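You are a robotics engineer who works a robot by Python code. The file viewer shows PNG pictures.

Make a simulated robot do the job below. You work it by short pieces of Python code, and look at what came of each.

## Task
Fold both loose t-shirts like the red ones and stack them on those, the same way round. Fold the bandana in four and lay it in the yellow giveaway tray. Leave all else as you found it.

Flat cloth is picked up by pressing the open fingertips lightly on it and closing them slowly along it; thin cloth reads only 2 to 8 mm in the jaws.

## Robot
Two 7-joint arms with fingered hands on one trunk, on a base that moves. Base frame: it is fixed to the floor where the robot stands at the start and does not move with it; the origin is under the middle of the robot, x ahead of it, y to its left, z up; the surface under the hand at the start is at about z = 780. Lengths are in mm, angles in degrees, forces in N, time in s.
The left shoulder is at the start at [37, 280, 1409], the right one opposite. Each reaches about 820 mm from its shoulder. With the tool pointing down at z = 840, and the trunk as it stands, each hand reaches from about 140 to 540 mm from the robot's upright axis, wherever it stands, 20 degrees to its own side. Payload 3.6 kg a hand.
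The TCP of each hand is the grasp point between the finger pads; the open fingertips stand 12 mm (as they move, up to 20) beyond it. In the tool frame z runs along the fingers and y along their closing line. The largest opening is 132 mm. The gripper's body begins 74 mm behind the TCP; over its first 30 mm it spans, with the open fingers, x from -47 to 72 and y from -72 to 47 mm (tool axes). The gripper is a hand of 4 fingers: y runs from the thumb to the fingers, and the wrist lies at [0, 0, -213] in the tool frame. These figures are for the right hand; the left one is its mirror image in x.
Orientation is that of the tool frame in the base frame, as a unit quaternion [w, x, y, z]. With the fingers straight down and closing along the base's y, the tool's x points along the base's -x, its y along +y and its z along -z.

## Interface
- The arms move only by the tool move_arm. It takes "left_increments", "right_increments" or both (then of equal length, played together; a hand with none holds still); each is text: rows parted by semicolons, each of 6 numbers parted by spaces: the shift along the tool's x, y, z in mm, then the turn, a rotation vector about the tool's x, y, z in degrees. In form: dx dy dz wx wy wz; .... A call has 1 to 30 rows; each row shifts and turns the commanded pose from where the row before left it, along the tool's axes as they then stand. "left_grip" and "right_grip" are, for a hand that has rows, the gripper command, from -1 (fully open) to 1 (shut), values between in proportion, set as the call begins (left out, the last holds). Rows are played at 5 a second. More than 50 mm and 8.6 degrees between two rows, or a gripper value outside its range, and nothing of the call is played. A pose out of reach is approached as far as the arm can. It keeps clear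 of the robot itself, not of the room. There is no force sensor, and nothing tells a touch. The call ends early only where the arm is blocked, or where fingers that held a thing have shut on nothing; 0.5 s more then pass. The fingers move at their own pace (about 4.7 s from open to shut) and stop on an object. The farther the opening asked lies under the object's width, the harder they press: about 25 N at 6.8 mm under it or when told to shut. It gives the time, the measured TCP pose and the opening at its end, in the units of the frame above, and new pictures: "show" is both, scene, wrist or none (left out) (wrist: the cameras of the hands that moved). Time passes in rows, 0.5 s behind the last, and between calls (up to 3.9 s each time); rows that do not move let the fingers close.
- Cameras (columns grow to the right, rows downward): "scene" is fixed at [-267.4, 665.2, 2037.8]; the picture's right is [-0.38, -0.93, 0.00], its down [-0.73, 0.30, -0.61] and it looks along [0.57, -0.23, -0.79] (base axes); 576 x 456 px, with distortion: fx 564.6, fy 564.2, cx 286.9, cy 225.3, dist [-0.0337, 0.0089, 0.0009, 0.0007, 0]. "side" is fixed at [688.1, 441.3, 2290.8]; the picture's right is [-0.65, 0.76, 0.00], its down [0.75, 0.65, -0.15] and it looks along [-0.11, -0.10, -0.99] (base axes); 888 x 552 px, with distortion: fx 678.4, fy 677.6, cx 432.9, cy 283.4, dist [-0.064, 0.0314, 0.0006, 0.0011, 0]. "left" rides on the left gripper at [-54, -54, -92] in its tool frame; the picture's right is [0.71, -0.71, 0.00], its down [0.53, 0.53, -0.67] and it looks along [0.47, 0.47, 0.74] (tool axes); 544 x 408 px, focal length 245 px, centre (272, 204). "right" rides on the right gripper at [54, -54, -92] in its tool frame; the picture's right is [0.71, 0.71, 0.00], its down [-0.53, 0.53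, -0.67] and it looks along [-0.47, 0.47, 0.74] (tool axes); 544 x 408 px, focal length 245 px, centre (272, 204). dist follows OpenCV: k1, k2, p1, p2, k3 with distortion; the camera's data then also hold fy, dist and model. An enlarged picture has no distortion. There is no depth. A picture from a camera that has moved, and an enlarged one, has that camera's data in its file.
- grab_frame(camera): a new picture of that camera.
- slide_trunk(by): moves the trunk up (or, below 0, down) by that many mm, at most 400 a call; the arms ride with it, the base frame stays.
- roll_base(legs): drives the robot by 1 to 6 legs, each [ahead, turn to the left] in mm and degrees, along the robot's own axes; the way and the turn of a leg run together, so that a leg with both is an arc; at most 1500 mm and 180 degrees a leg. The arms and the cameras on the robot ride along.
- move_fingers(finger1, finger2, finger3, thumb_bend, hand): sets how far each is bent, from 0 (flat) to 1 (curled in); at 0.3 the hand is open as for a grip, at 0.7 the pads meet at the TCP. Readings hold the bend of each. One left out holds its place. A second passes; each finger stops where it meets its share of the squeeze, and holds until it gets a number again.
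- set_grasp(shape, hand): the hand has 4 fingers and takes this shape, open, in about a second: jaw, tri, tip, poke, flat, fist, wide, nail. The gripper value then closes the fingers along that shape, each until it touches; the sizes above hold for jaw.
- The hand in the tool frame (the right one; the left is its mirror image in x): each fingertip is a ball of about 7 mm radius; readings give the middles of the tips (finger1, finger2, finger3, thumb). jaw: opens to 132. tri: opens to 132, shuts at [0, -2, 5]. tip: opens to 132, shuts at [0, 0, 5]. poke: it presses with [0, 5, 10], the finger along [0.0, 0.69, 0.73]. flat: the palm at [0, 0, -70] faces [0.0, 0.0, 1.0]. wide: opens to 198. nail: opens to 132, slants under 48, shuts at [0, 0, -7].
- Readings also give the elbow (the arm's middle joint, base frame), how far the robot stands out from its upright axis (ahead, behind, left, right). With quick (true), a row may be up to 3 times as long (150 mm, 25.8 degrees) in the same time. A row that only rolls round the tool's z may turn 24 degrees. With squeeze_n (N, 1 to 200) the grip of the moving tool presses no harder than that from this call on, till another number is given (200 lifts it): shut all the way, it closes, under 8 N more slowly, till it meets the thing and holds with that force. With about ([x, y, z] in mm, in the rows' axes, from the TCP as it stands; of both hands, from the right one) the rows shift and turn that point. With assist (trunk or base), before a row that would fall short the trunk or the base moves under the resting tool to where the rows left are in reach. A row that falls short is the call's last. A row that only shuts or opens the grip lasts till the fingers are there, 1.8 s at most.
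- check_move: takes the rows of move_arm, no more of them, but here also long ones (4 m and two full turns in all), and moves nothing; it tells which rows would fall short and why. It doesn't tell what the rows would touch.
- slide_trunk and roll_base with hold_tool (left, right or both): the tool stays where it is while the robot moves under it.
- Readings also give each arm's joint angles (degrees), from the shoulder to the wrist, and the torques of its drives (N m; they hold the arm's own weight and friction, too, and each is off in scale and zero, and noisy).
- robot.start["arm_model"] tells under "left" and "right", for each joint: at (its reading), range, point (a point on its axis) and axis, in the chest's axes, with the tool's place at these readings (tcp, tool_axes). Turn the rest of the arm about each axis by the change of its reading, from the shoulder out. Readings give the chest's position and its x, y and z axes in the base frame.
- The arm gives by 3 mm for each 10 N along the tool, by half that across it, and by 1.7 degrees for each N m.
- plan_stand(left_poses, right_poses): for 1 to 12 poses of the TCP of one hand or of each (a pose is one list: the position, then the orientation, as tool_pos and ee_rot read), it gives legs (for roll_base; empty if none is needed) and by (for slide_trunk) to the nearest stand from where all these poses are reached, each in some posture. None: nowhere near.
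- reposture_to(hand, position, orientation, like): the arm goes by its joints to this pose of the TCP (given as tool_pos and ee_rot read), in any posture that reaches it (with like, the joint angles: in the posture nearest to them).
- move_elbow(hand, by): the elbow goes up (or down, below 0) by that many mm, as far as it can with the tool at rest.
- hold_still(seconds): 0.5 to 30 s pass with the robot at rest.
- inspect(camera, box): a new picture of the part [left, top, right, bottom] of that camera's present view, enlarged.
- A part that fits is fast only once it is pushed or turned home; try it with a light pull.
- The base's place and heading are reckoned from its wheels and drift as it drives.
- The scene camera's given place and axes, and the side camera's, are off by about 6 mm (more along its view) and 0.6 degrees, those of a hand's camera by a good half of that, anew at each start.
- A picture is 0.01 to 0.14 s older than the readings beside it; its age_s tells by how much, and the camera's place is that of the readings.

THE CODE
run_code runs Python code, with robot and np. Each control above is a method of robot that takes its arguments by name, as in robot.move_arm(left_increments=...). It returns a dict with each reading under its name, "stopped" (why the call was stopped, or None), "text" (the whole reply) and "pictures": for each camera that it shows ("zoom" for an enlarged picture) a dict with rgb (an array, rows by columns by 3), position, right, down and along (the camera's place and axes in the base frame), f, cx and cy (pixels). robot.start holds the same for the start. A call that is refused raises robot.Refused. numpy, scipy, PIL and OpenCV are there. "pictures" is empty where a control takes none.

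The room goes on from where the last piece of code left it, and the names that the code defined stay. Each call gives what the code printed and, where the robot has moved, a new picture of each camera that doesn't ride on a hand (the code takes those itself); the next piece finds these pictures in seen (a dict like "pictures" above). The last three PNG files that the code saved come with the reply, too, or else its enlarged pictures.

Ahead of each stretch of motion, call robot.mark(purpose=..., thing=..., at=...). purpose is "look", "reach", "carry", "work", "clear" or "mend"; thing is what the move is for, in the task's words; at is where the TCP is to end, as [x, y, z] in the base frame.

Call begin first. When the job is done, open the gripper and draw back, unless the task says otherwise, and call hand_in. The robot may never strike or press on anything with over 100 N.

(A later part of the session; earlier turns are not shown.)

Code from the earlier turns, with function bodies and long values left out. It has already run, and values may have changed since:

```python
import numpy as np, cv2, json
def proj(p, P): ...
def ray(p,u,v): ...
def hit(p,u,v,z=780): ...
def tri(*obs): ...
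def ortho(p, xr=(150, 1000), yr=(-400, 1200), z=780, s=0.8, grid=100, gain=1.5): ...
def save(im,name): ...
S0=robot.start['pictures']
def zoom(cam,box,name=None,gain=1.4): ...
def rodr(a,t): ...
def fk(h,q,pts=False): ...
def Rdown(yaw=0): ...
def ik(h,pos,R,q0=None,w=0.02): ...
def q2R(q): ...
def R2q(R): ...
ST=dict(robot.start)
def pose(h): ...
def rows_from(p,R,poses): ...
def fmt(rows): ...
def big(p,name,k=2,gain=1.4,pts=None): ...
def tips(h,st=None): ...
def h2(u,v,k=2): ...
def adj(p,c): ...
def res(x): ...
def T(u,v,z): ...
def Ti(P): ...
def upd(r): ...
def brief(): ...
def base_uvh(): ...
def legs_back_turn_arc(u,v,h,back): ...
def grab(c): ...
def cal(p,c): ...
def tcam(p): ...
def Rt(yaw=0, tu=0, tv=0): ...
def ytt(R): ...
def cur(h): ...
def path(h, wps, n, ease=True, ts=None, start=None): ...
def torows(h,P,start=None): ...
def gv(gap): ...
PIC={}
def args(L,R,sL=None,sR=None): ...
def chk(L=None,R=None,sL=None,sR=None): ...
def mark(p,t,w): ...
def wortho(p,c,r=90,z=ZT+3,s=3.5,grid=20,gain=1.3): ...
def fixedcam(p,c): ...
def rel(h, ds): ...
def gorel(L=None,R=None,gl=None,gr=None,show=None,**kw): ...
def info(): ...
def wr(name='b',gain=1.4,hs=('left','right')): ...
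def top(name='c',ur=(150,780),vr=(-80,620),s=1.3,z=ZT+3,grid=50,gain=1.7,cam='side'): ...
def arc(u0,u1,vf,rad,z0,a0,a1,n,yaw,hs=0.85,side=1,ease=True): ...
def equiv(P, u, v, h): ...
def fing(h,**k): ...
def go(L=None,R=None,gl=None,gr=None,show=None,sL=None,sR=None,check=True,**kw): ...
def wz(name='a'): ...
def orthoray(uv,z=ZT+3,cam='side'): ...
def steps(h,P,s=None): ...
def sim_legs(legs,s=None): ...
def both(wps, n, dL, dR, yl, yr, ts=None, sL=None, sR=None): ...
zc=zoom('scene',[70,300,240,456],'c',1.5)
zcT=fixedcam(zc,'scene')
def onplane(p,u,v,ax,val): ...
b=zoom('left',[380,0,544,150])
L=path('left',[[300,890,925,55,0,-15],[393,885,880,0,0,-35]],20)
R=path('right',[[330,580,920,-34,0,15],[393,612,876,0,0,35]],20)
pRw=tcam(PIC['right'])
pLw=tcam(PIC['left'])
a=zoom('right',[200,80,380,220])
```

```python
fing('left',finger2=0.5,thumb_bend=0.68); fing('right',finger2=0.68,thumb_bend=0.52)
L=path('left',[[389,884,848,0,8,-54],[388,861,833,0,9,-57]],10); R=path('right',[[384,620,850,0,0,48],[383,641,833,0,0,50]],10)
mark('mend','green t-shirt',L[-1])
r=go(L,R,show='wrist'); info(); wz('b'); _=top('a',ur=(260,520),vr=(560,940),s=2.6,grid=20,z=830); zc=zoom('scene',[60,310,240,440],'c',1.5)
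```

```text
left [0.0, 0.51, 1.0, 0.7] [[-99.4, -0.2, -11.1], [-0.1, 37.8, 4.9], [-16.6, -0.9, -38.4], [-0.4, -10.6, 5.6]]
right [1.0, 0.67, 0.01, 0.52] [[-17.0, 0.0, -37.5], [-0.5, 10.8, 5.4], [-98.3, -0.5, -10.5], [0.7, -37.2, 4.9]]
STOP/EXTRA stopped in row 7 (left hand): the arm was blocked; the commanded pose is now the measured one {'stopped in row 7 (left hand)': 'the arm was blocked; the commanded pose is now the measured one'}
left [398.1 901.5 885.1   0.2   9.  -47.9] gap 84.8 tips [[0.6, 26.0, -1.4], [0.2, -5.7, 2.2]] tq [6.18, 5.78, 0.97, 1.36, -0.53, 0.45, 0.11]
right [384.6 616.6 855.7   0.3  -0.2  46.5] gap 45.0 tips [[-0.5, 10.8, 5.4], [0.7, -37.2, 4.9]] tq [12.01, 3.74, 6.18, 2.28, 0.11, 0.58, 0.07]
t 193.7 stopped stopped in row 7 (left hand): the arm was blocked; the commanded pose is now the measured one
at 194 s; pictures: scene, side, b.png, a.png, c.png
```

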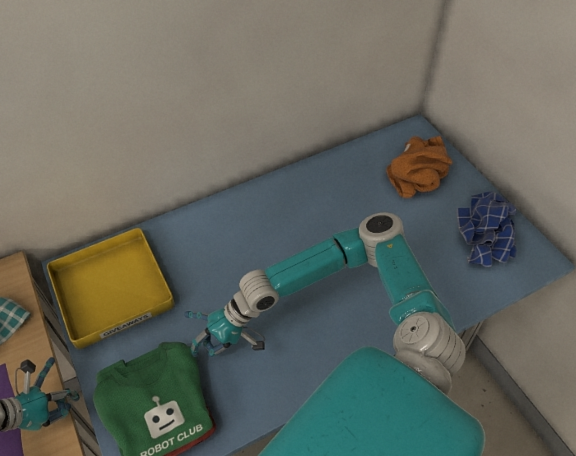

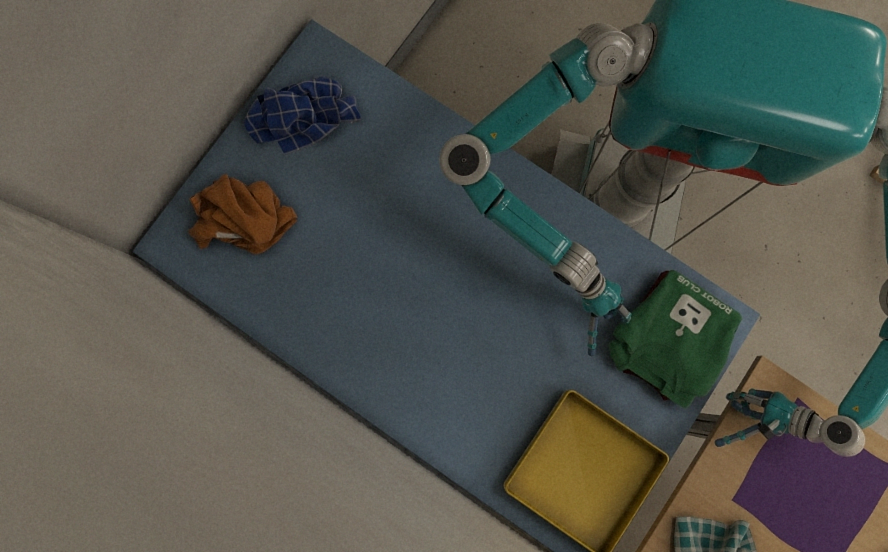

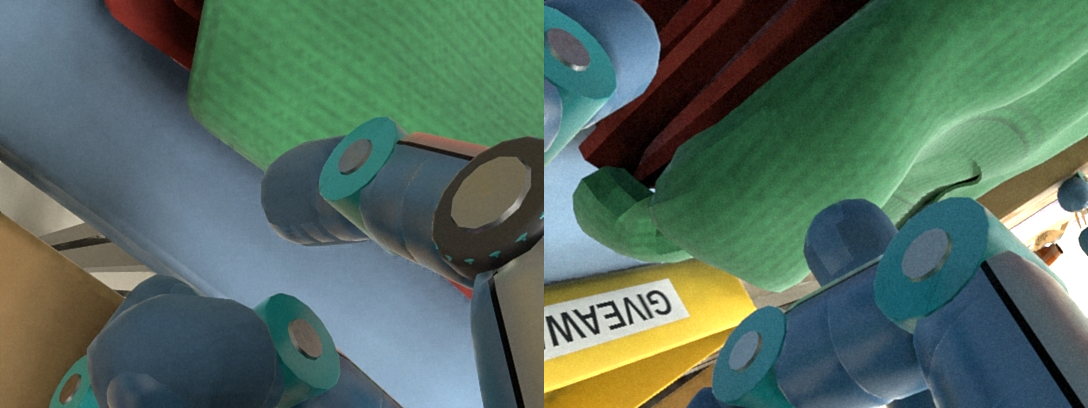

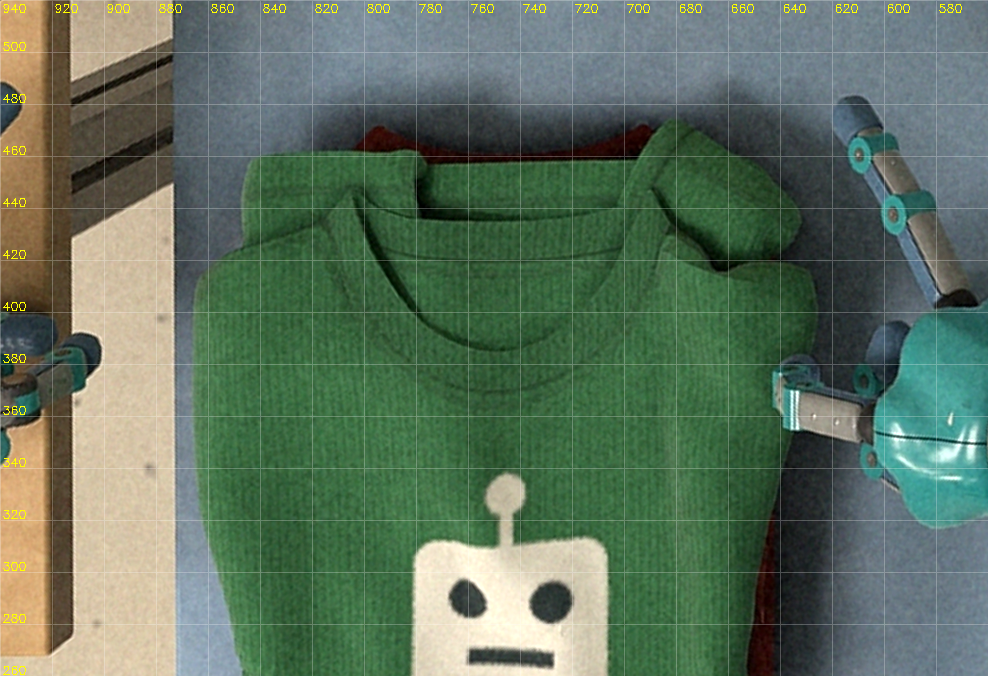

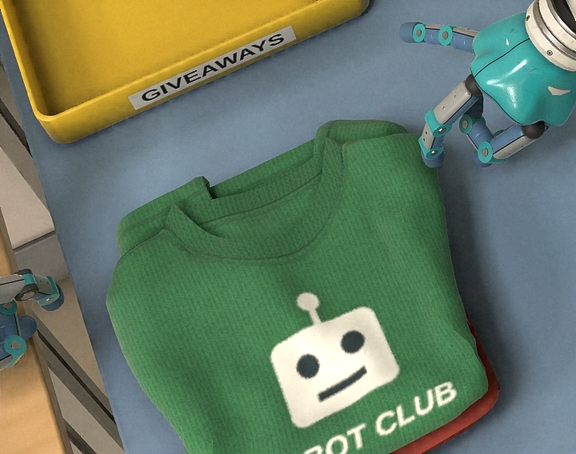

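```python
L=path('left',[[396,885,902,0,5,-36]],4)
mark('mend','green t-shirt',L[-1])
r=go(L,None,show='wrist'); info(); print(ST['left_fingertips'])
sdT=fixedcam(S0['side'],'side'); scT=fixedcam(S0['scene'],'scene')
for z in (780,820,850,870,890): print(z,hit(sdT,762,358,z).round(),hit(sdT,650,540,z).round(),'|',hit(scT,22,252,z).round(),hit(scT,84,455,z).round())
wr(hs=('left',))
```

```text
left [394.9 884.8 898.3   0.2   4.8 -36.7] gap 84.8 tips [[0.3, 36.1, 2.0], [0.2, -5.7, 2.2]] tq [10.48, 6.4, 3.43, 1.44, 0.45, -0.1, -0.21]
right [385.1 616.7 855.6   0.3  -0.2  46.5] gap 45.0 tips [[-0.5, 10.8, 5.4], [0.7, -37.2, 4.9]] tq [11.67, 3.67, 6.04, 2.27, 0.11, 0.62, 0.03]
t 194.9 stopped None
[[-99.4, -0.2, -11.1], [0.3, 36.1, 2.0], [-16.6, -0.9, -38.4], [0.2, -5.7, 2.2]]
780 [257. 943. 780.] [731. 946. 780.] | [923. 942. 780.] [310. 930. 780.]
820 [270. 928. 820.] [731. 931. 820.] | [887. 934. 820.] [294. 922. 820.]
850 [279. 917. 850.] [731. 920. 850.] | [860. 928. 850.] [281. 917. 850.]
870 [285. 909. 870.] [731. 912. 870.] | [842. 924. 870.] [273. 913. 870.]
890 [291. 902. 890.] [731. 905. 890.] | [824. 920. 890.] [265. 909. 890.]
at 195 s; pictures: scene, side, b.png
```

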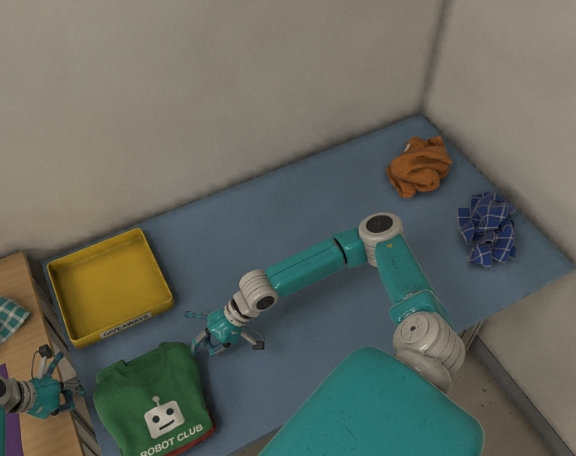

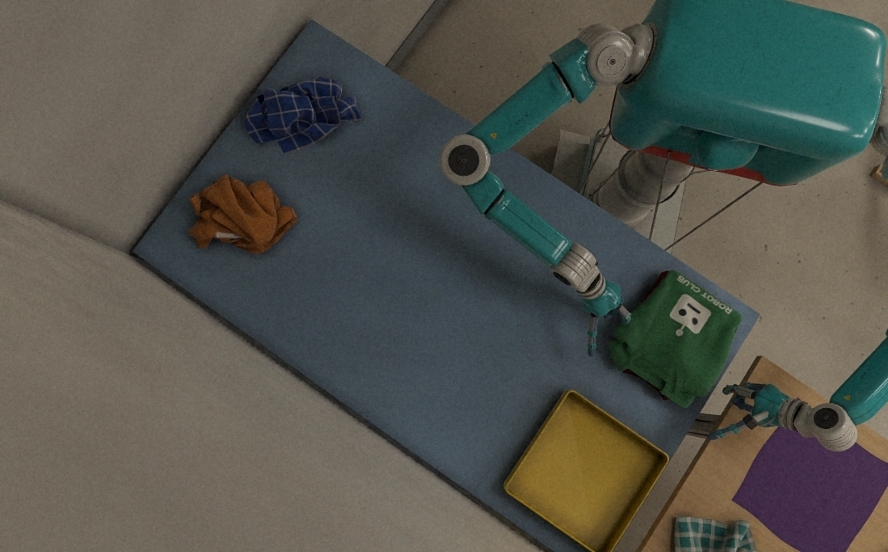

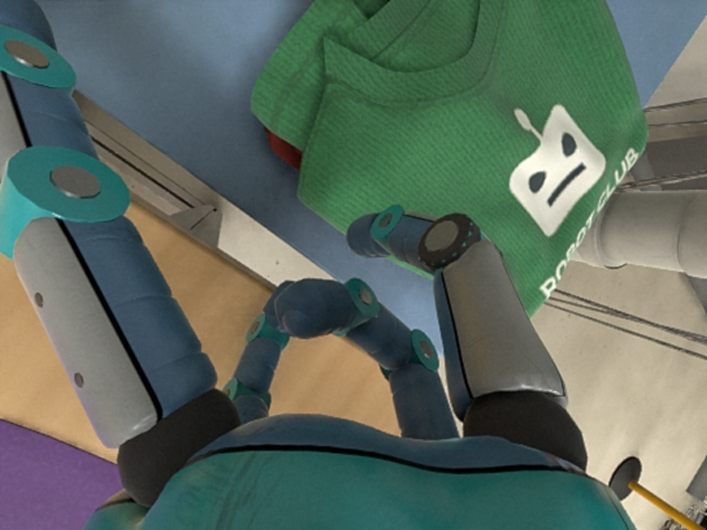

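```python
def epi(p,oray,zs_,name,k=3,box=None,gain=1.6):
    im=big(p,None,k,gain); pt=tcam(p) if 'fy' not in p else p
    for o in oray:
        for z in zs_:
            u,v=proj(pt,hit(*o,z)); c=(int((u+.5)*k),int((v+.5)*k)); cv2.circle(im,c,2,(255,0,255),-1); cv2.putText(im,str(z),(c[0]+5,c[1]),cv2.FONT_HERSHEY_SIMPLEX,0.35,(255,255,0),1)
    if box: im=im[box[1]*k:box[3]*k,box[0]*k:box[2]*k]
    save(im,name)
epi(PIC['left'],[orthoray((428,832),830),orthoray((423,847),830),orthoray((461,830),830)],[800,810,820,830,840],'a',k=4,box=[170,0,400,220])
```

```text
at 195 s; pictures: a.png
```

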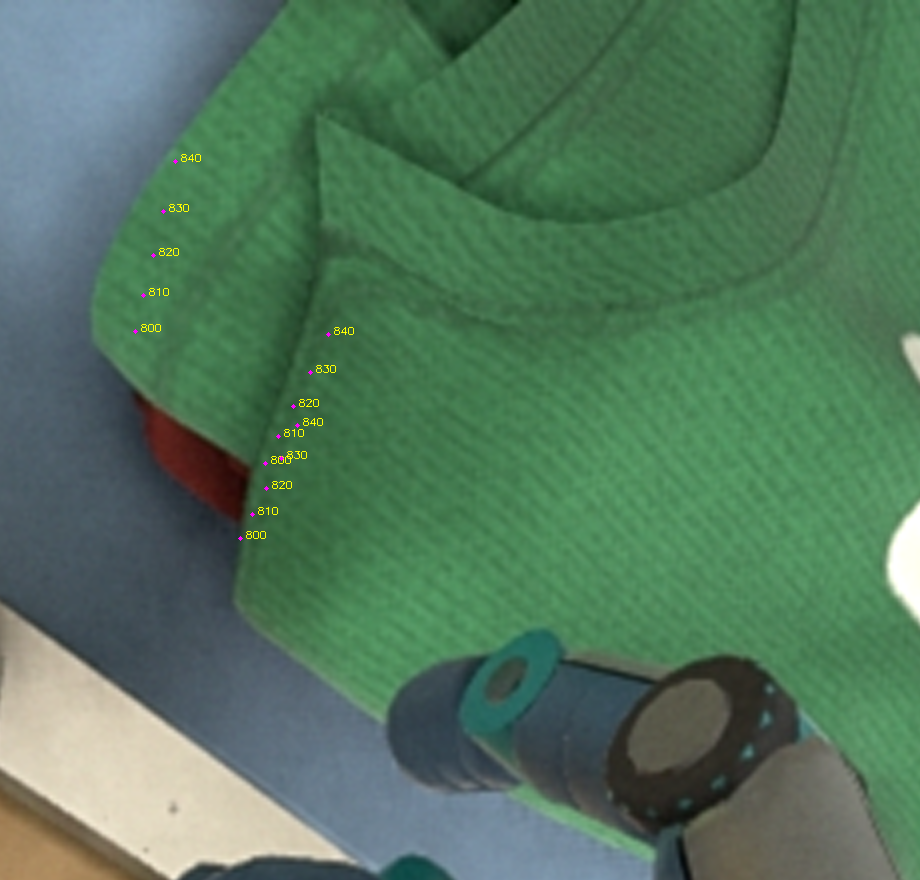

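```python
L=path('left',[[395,858,895,-45,3,-14],[394,845,862,-88,3,-5],[394,844,830,-90,3,-5]],19,ts=[0.42,0.8,1]); R=np.r_[np.tile(cur('right'),(11,1)),path('right',[[383,641,833,0,0,50]],8)]
print(steps('left',L))
mark('mend','green t-shirt',L[-1])
fing('left',finger2=0.48,thumb_bend=0.68)
r=go(L,R,show='wrist'); info(); wz('b'); _=top('a',ur=(260,520),vr=(560,940),s=2.6,grid=20,z=830); zc=zoom('scene',[60,310,240,440],'c',1.5)
```

```text
(np.float64(7.5), np.float64(10.1))
left [0.0, 0.48, 1.0, 0.7] [[-99.4, -0.2, -11.1], [0.5, 43.4, 5.2], [-16.6, -0.9, -38.4], [0.2, -5.7, 2.2]]
Traceback (most recent call last):
  File "code74", line 6, in <module>
    r=go(L,R,show='wrist'); info(); wz('b'); _=top('a',ur=(260,520),vr=(560,940),s=2.6,grid=20,z=830); zc=zoom('scene',[60,310,240,440],'c',1.5)
  File "code30", line 9, in go
    r=upd(robot.move_arm(**a,**kw)); PIC.update(r['pictures'])
          ~~~~~~~~~~~~~~^^^^^^^^^^
Refused: row 10 steps farther than a row can; nothing moved
at 196 s; pictures: scene, side
```

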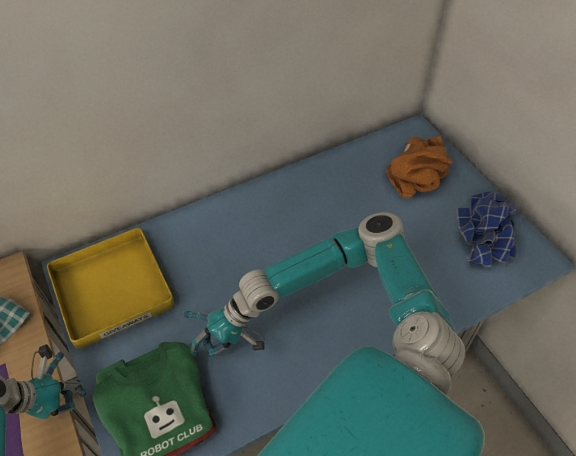

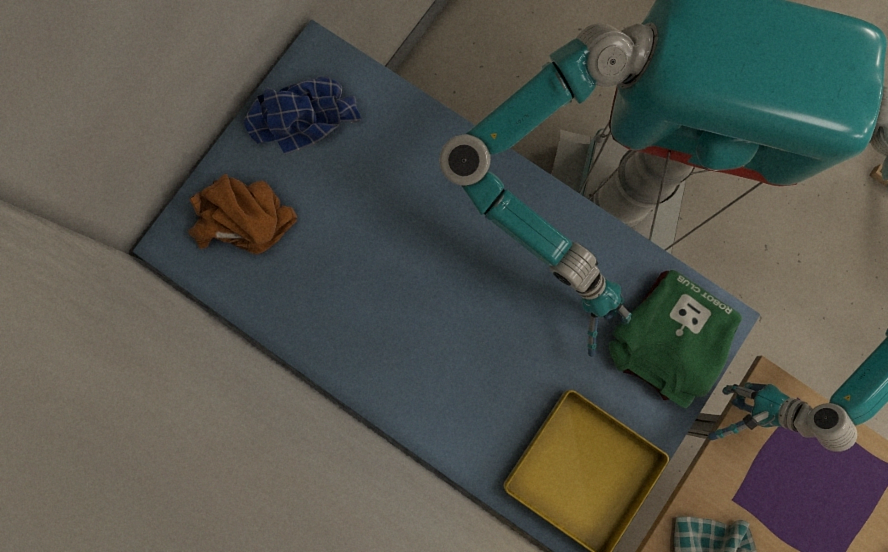

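```python
def plan(wl=None,wr_=None,n=6,tl=None,tr=None,sL=None,sR=None,vmax=45,wmax=8.2):
    while True:
        L=None if wl is None else path('left',wl,n,ts=tl,start=sL); R=None if wr_ is None else path('right',wr_,n,ts=tr,start=sR)
        ok=all(P is None or (steps(h,P,s)[0]<vmax and steps(h,P,s)[1]<wmax) for h,P,s in(('left',L,sL),('right',R,sR)))
        if ok or n>=30: return L,R
        n+=1
L,R=plan([[395,858,895,-45,3,-14],[394,845,862,-86,6,-5],[394,844,828.5,-90,6,-5]],[[384,622,850,0,0,48],[383,641,833,0,0,50]],19,tl=[0.45,0.82,1],tr=[0.6,1]); print(len(L))
r=go(L,R,show='wrist'); info(); wz('b'); _=top('a',ur=(260,520),vr=(560,940),s=2.6,grid=20,z=830); zc=zoom('scene',[60,310,240,440],'c',1.5)
```

```text
23
left [392.5 843.3 835.3 -89.9   6.2  -5.1] gap 84.2 tips [[0.2, 44.0, 5.5], [0.0, -3.2, -1.3]] tq [7.59, 4.05, 1.65, 0.56, -0.3, -0.45, -0.14]
right [382.6 640.6 833.   -0.2   0.4  49.6] gap 45.0 tips [[-0.5, 9.1, 4.4], [0.7, -37.2, 4.9]] tq [11.66, 3.74, 6.32, 2.99, -0.01, 0.48, 0.09]
t 200.9 stopped None
at 202 s; pictures: scene, side, b.png, a.png, c.png
```

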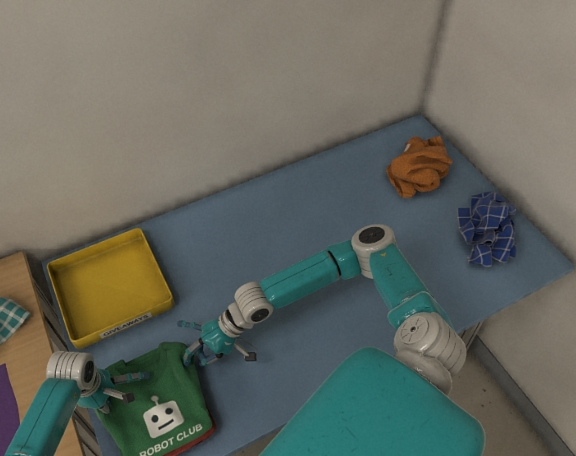

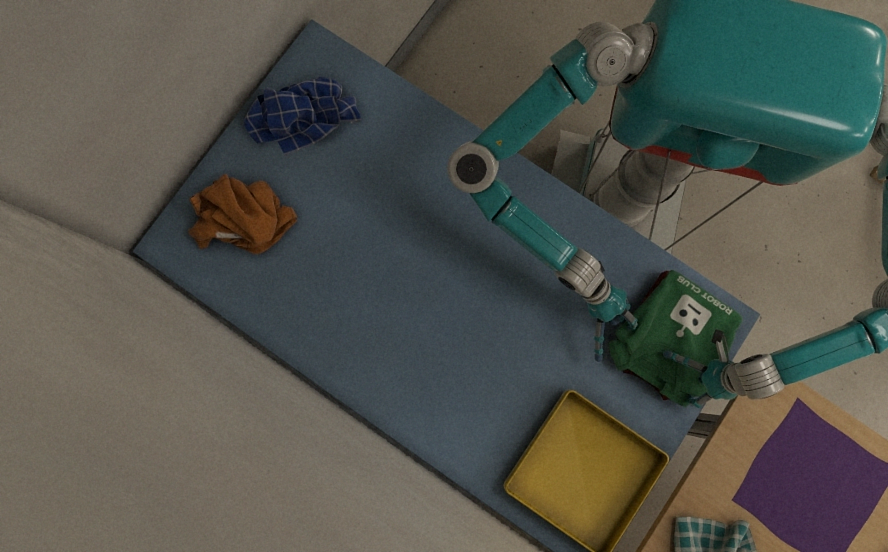

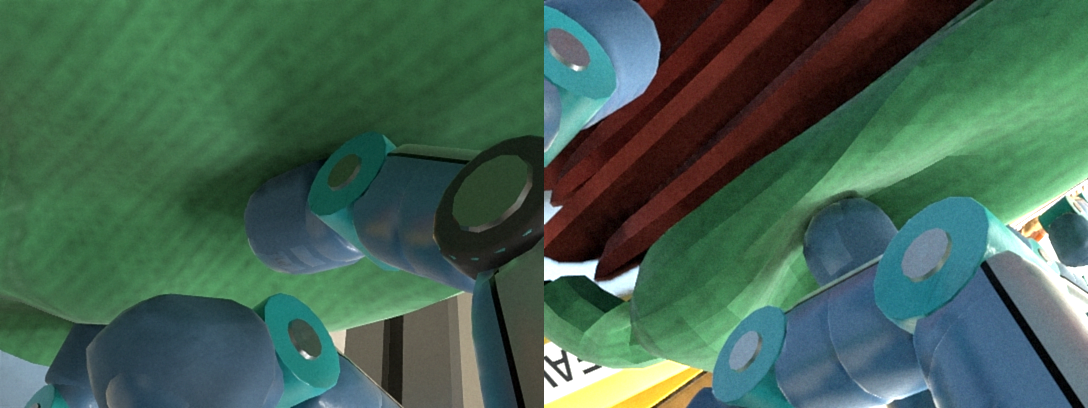

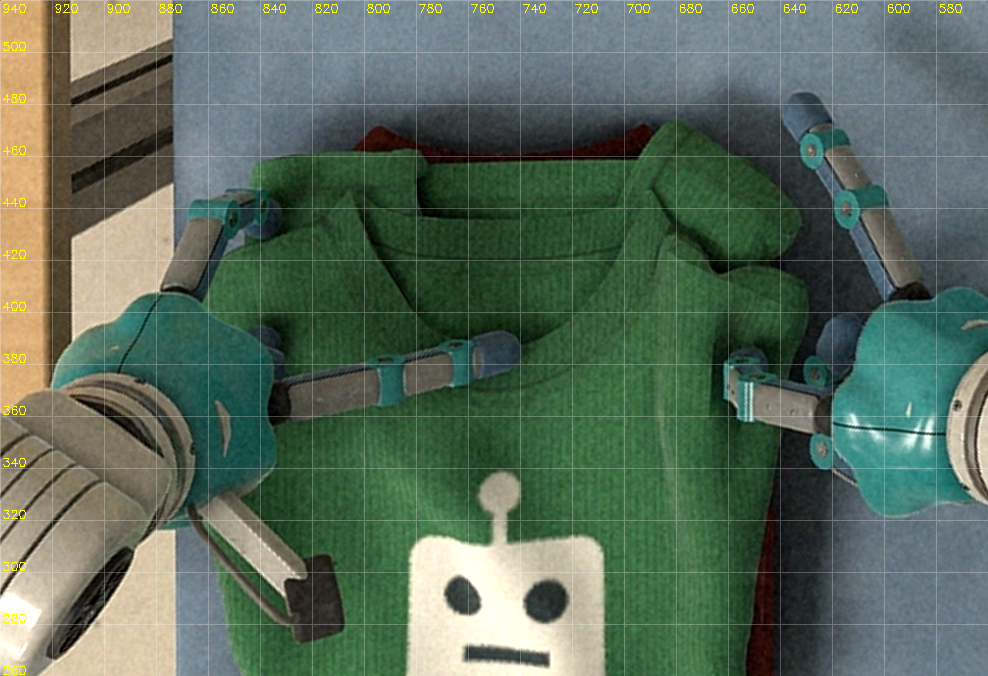

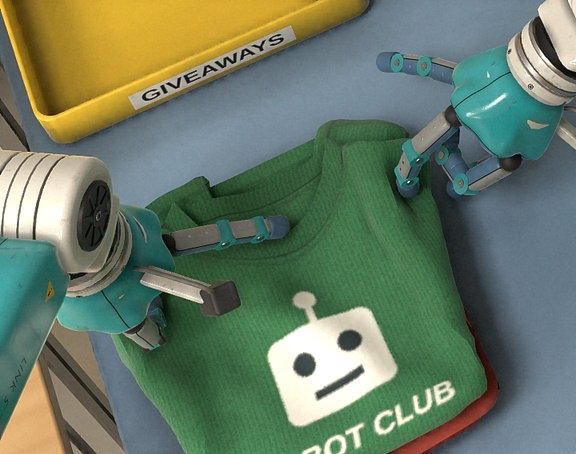

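```python
mark('mend','green t-shirt',[394,844,835])
gorel([[0,0,2.5]],None)
fing('left',finger2=0.75,thumb_bend=0.72); fing('right',finger2=0.73,thumb_bend=0.75)
upd(robot.hold_still(seconds=0.6))
info(); print(ST['left_fingertips'],ST['right_fingertips']); wz('b'); _=top('a',ur=(260,520),vr=(560,940),s=2.6,grid=20,z=830)
```

```text
left [0.0, 0.5, 1.0, 0.75] [[-99.4, -0.2, -11.1], [0.0, 37.8, 8.6], [-16.6, -0.9, -38.4], [-0.2, 1.0, 0.4]]
right [1.0, 0.69, 0.01, 0.71] [[-17.0, 0.0, -37.5], [-0.2, 8.2, 4.7], [-98.3, -0.5, -10.5], [0.1, -6.1, 3.3]]
left [396.8 843.6 838.  -90.    6.9  -5. ] gap 84.3 tips [[0.0, 36.9, 8.9], [-0.2, 1.0, 0.4]] tq [5.51, 4.29, 0.8, 2.08, 0.59, 0.74, -0.07]
right [383.1 640.3 833.1  -0.2   0.4  49.6] gap 31.0 tips [[-0.1, 9.3, 5.1], [0.0, -4.3, 2.0]] tq [11.8, 3.19, 6.01, 2.72, 0.14, 0.6, 0.05]
t 205.7 stopped None
[[-99.4, -0.2, -11.1], [0.0, 36.9, 8.9], [-16.6, -0.9, -38.4], [-0.2, 1.0, 0.4]] [[-17.0, 0.0, -37.5], [-0.1, 9.3, 5.1], [-98.3, -0.5, -10.5], [0.0, -4.3, 2.0]]
at 206 s; pictures: scene, side, b.png, a.png
```

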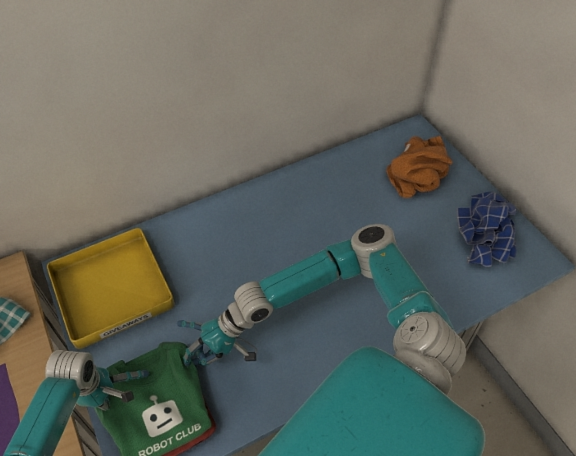

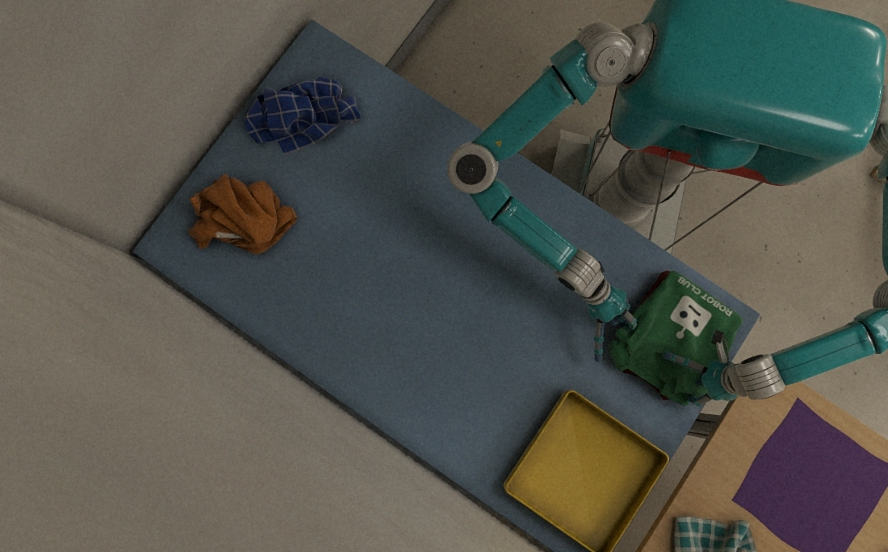

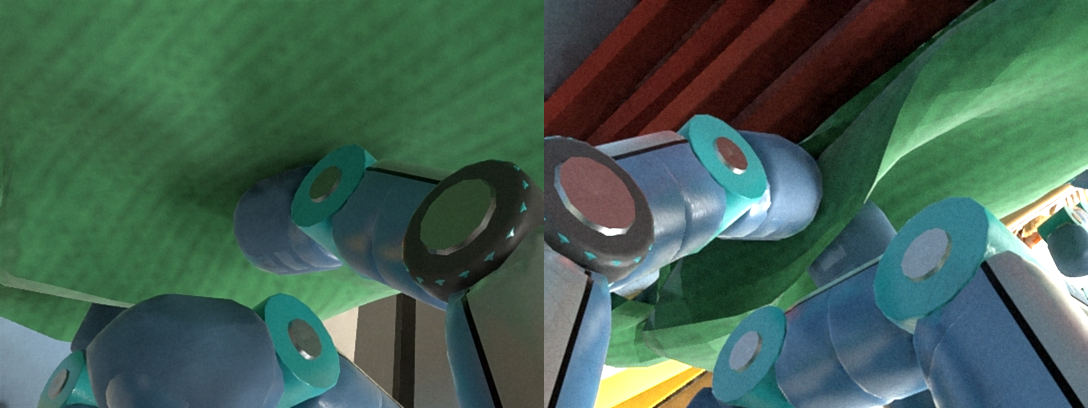

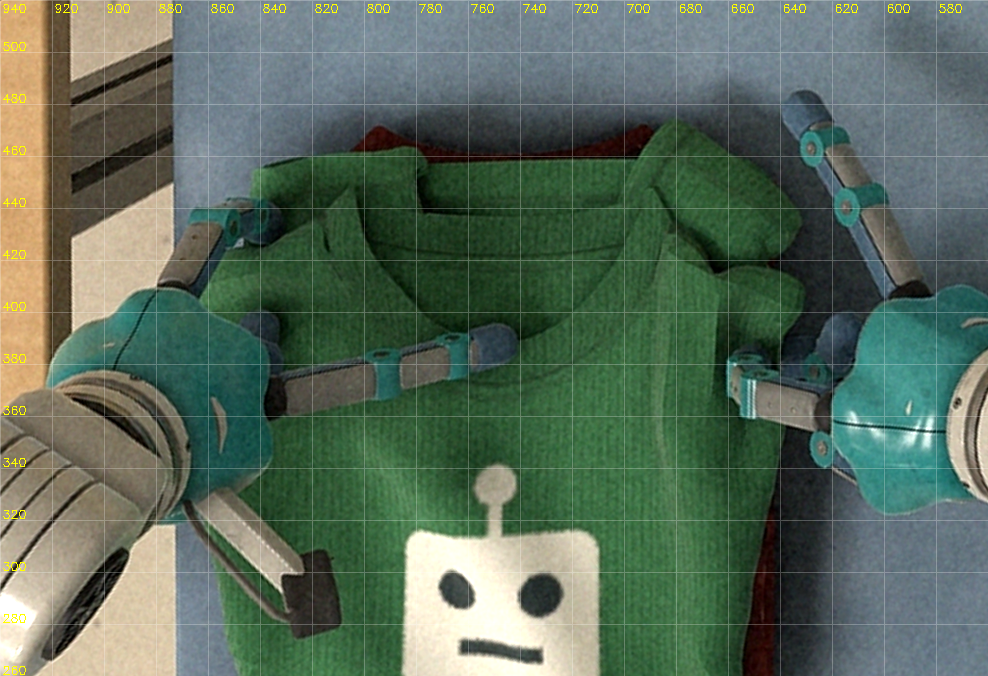

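```python
mark('mend','green t-shirt',[396,844,840])
gorel([[0,0,4],[0,0,4]],None); info()
fing('left',finger2=0.75,thumb_bend=0.71)
upd(robot.hold_still(seconds=0.6))
info(); wz('b'); _=top('a',ur=(260,520),vr=(560,940),s=2.6,grid=20,z=830)
```

```text
left [394.3 843.9 839.8 -89.9   5.9  -4.9] gap 84.3 tips [[0.1, 20.1, 5.7], [-0.2, 1.0, 0.4]] tq [10.05, 5.49, 3.54, 1.37, 0.26, -0.02, -0.11]
right [383.4 640.9 833.1  -0.2   0.4  49.6] gap 31.0 tips [[-0.1, 9.3, 5.1], [0.0, -4.3, 2.0]] tq [11.67, 3.64, 5.92, 2.22, 0.08, 0.61, 0.02]
t 206.8 stopped None
left [0.0, 0.66, 1.0, 0.72] [[-99.4, -0.2, -11.1], [-0.2, 12.8, 5.4], [-16.6, -0.9, -38.4], [0.2, -4.0, 1.4]]
left [394.5 843.7 840.8 -89.9   5.9  -4.9] gap 84.6 tips [[-0.2, 12.8, 5.4], [0.2, -4.0, 1.4]] tq [9.19, 4.97, 3.08, 1.81, 0.33, -0.01, -0.12]
right [383.4 640.9 833.   -0.2   0.4  49.6] gap 31.0 tips [[-0.1, 9.3, 5.1], [0.0, -4.3, 2.0]] tq [11.92, 3.24, 5.97, 2.47, 0.07, 0.58, 0.02]
t 208.6 stopped None
at 209 s; pictures: scene, side, b.png, a.png
```

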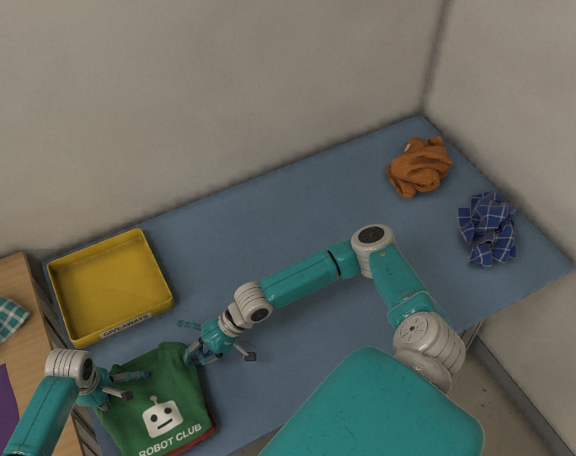

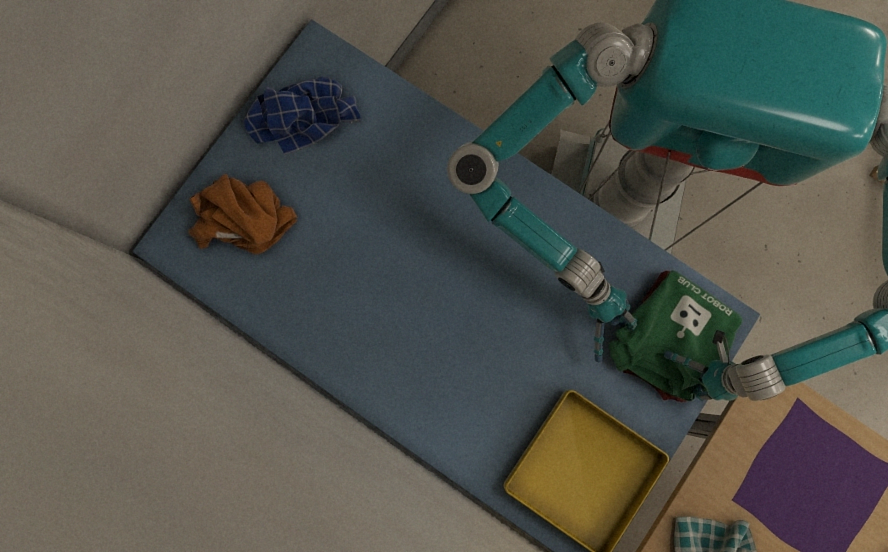

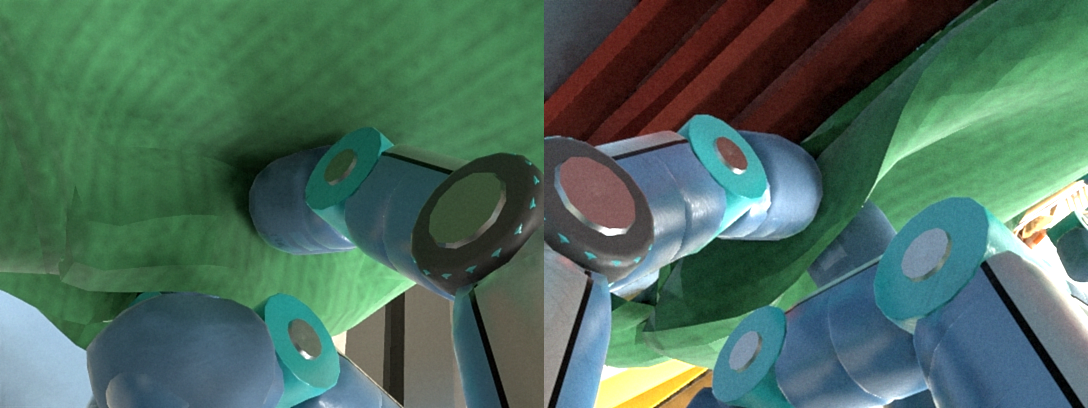

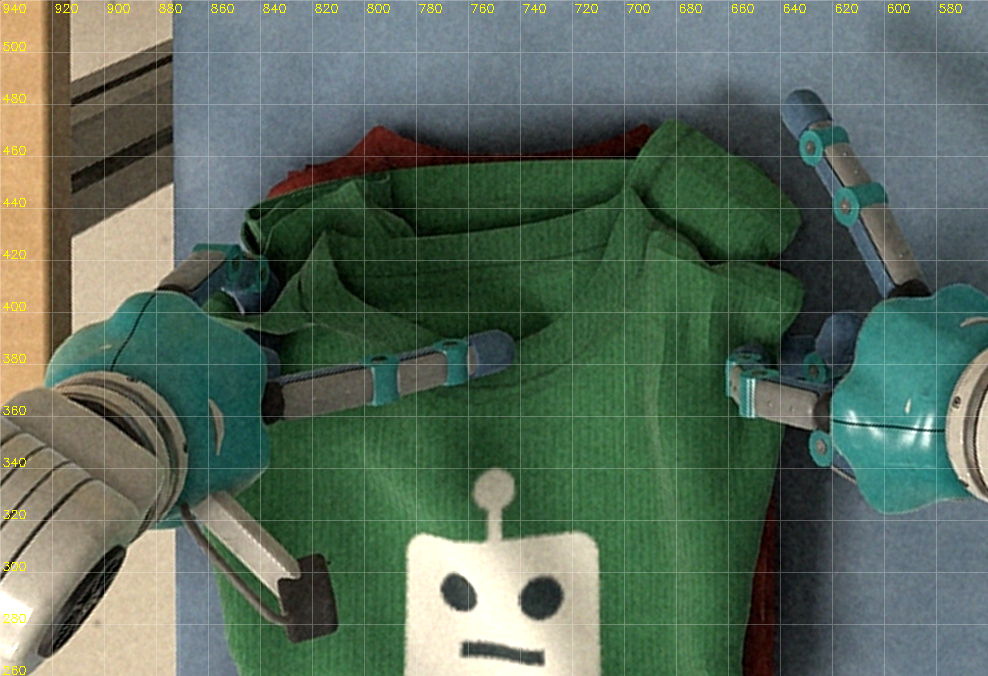

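```python
L,R=plan([[385,842,870,-90,6,-5],[362,840,915,-90,10,-3]],[[375,642,865,0,3,42],[355,644,910,0,8,25]],7)
mark('mend','green t-shirt',L[-1])
r=go(L,R,show='wrist'); info(); wr(); _=top('a',ur=(200,520),vr=(560,940),s=2.4,grid=20,z=830); zc=zoom('scene',[50,300,240,456],'c',1.5)
```

```text
left [361.1 840.5 913.4 -90.2   9.8  -3.1] gap 85.0 tips [[-0.2, 7.5, 4.0], [0.1, -6.8, 3.7]] tq [10.15, 5.51, 4.39, 0.7, 0.15, -0.15, -0.21]
right [355.4 643.1 910.3   0.1   8.   25.2] gap 30.9 tips [[-0.1, 9.3, 5.1], [0.0, -4.3, 2.0]] tq [13.25, 2.34, 5.88, 0.81, -0.02, 0.13, -0.01]
t 210.7 stopped None
at 211 s; pictures: scene, side, b.png, a.png, c.png
```

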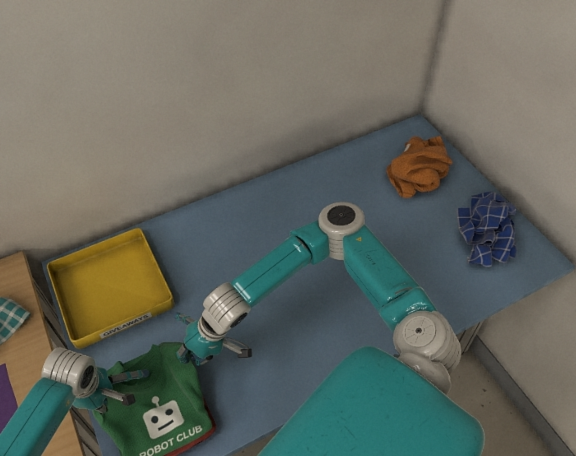

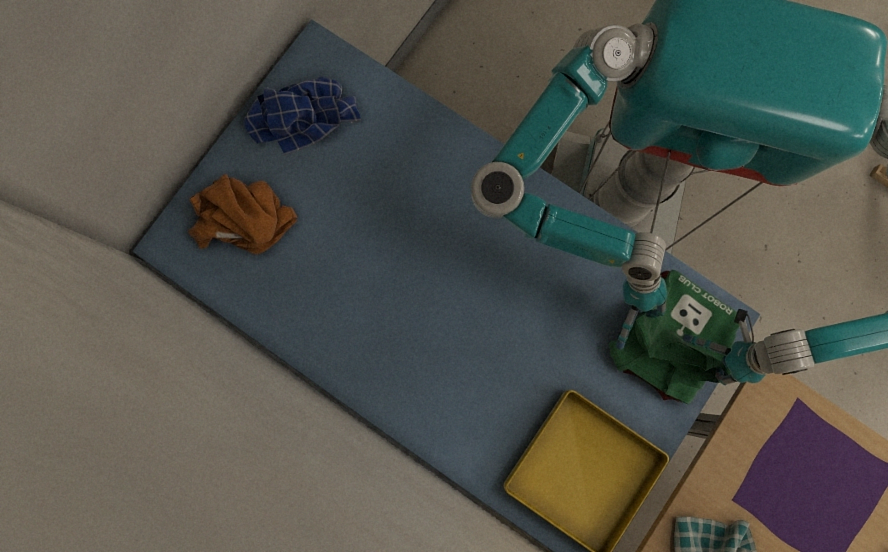

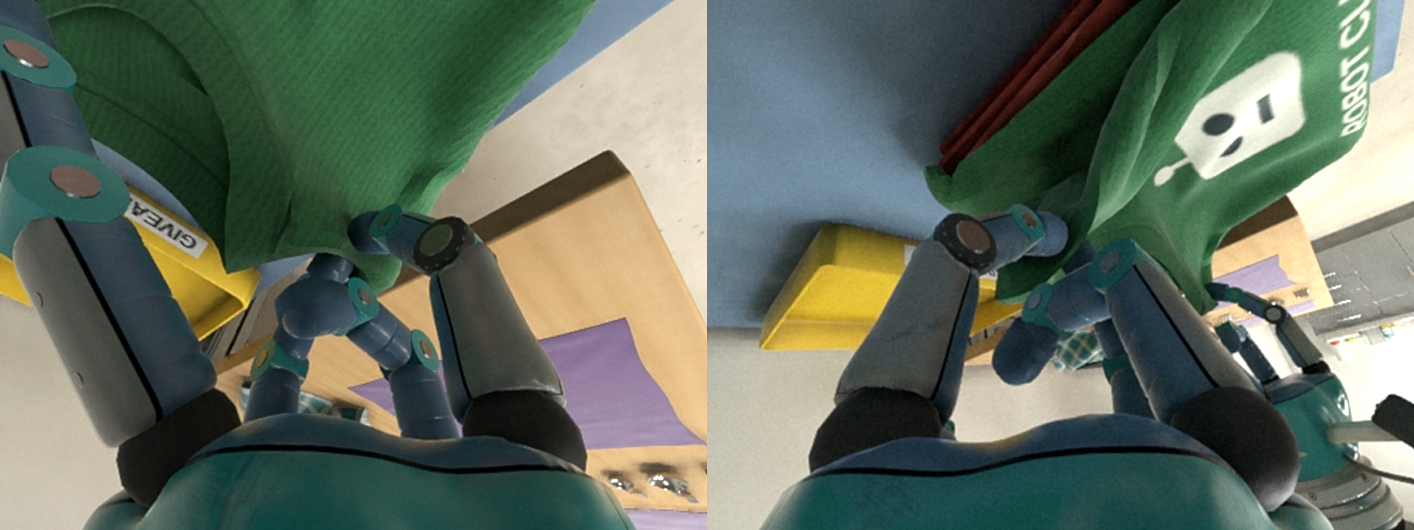

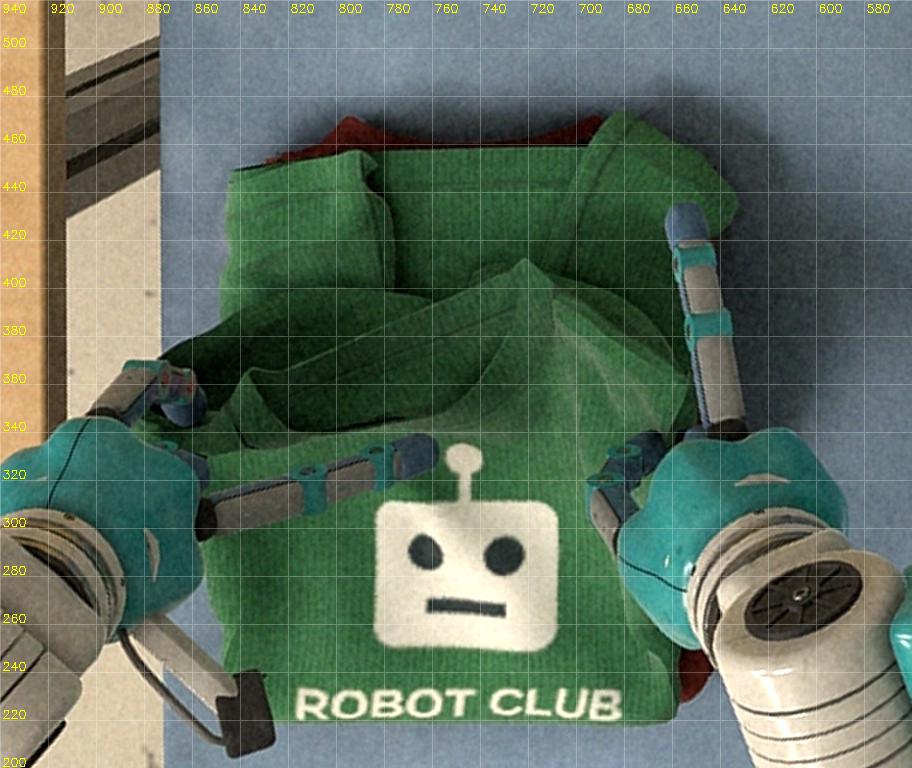

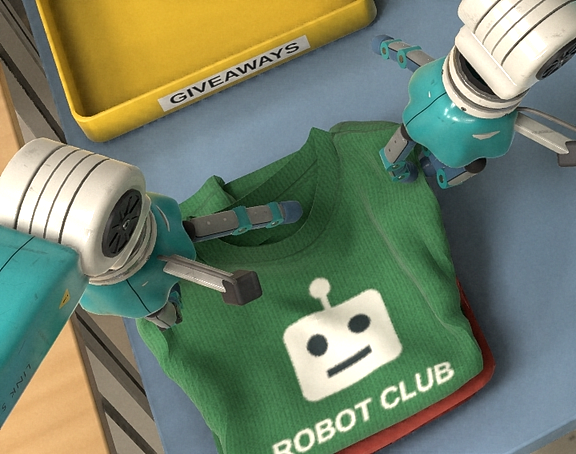

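```python
L,R=plan([[310,842,990,-90,15,0],[325,842,1075,-90,25,0],[385,842,1150,-90,45,0]],[[305,642,987,0,15,10],[322,642,1072,0,25,3],[382,642,1147,0,45,0]],13)
mark('mend','green t-shirt',L[-1])
r=go(L,R); 
mark('mend','green t-shirt',[385,842,1310])
r=upd(robot.slide_trunk(by=160)); brief()
PIC['left']=grab('left'); PIC['right']=grab('right'); wr(); zc=zoom('scene',[20,170,260,420],'c',1.5); zz=zoom('side',[580,240,888,480],'a',1.8)
```

```text
left uvz [ 385.4  842.  1309. ] zaxis [ 0.71  0.   -0.71] yaw -89.7 gap 85.0 q [92.3, 57.0, -61.5, 109.0, -108.8, 73.8, -124.7] elbow [  44. 1051. 1398.]
right uvz [ 382.3  641.9 1304.6] zaxis [ 0.71 -0.   -0.71] yaw 0.2 gap 30.7 q [104.7, 31.0, -66.4, 105.1, 67.3, -113.1, 18.0] elbow [ 345.  377. 1426.]
t 217.4 base uv [-72.6 531.5] h 21.0 chest [ -73.  533. 1301.] bow 0.2 stopped None
at 220 s; pictures: scene, side, b.png, c.png, a.png
```

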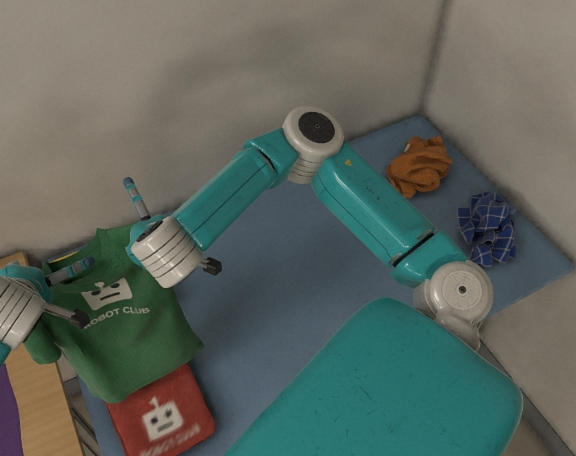

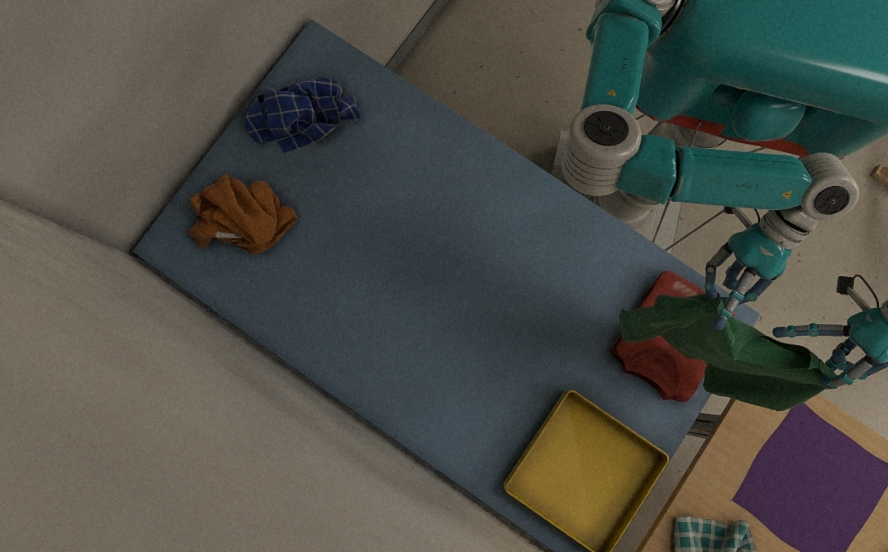

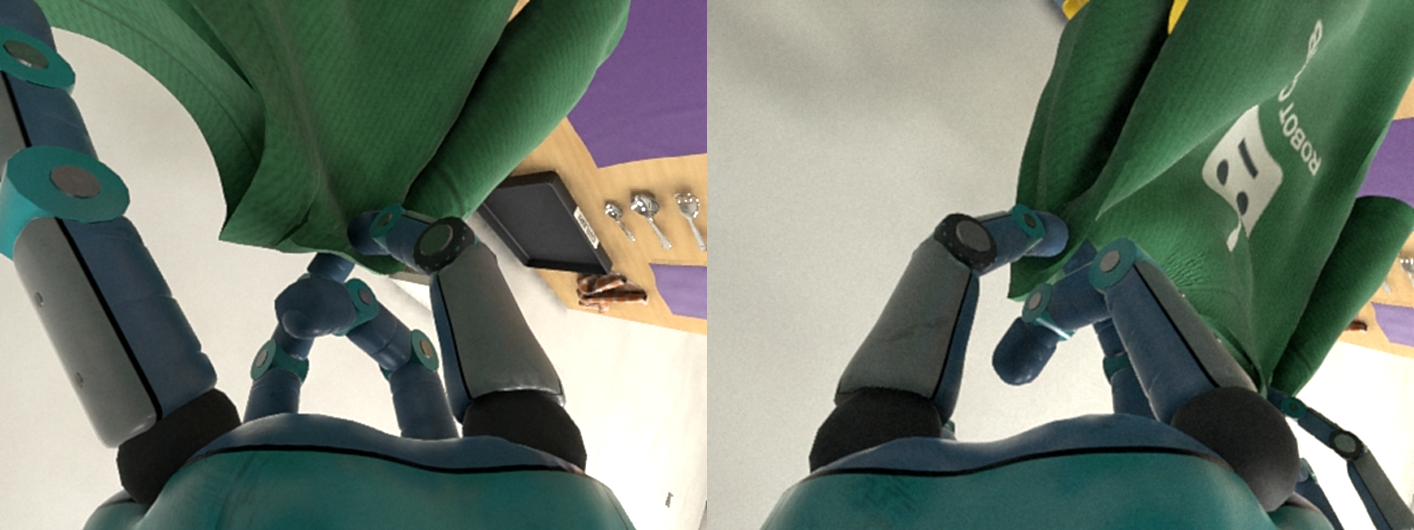

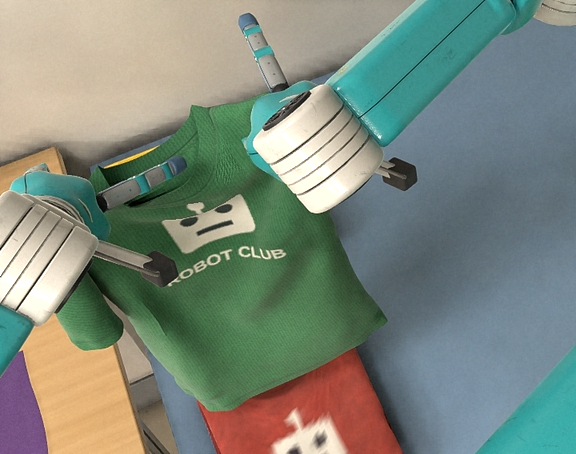

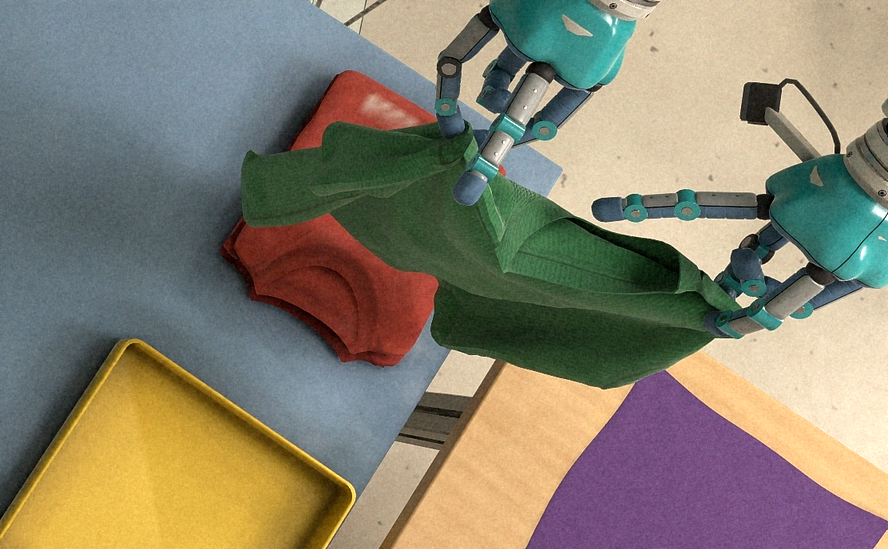

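```python
legs=legs_back_turn_arc(-100,335,0,230); print(legs, sim_legs(legs))
mark('mend','green t-shirt',[440,460,1309])
r=upd(robot.roll_base(legs=legs)); brief(); print({k:r[k] for k in r if k not in robot.start})
PIC['left']=grab('left'); PIC['right']=grab('right'); wr(); zc=zoom('scene',[170,140,430,380],'c',1.5)
```

```text
[[-230, 0], [0, -83.66030595896144], [230.6039450820182, 62.64620032993631]] [-100.  335.   -0.]
left uvz [ 438.   475.2 1310.5] zaxis [ 0.67 -0.24 -0.71] yaw -109.3 gap 85.0 q [92.4, 57.0, -61.4, 109.0, -108.7, 74.0, -124.5] elbow [ 186.  787. 1399.]
right uvz [ 368.4  288.3 1305.7] zaxis [ 0.66 -0.23 -0.71] yaw -19.5 gap 30.1 q [104.7, 31.1, -66.2, 105.0, 67.4, -113.0, 18.0] elbow [ 244.   51. 1426.]
t 228.5 base uv [-100.1  335.2] h 1.3 chest [ -97.  339. 1301.] bow 0.2 stopped None
{}
at 230 s; pictures: scene, side, b.png, c.png
```

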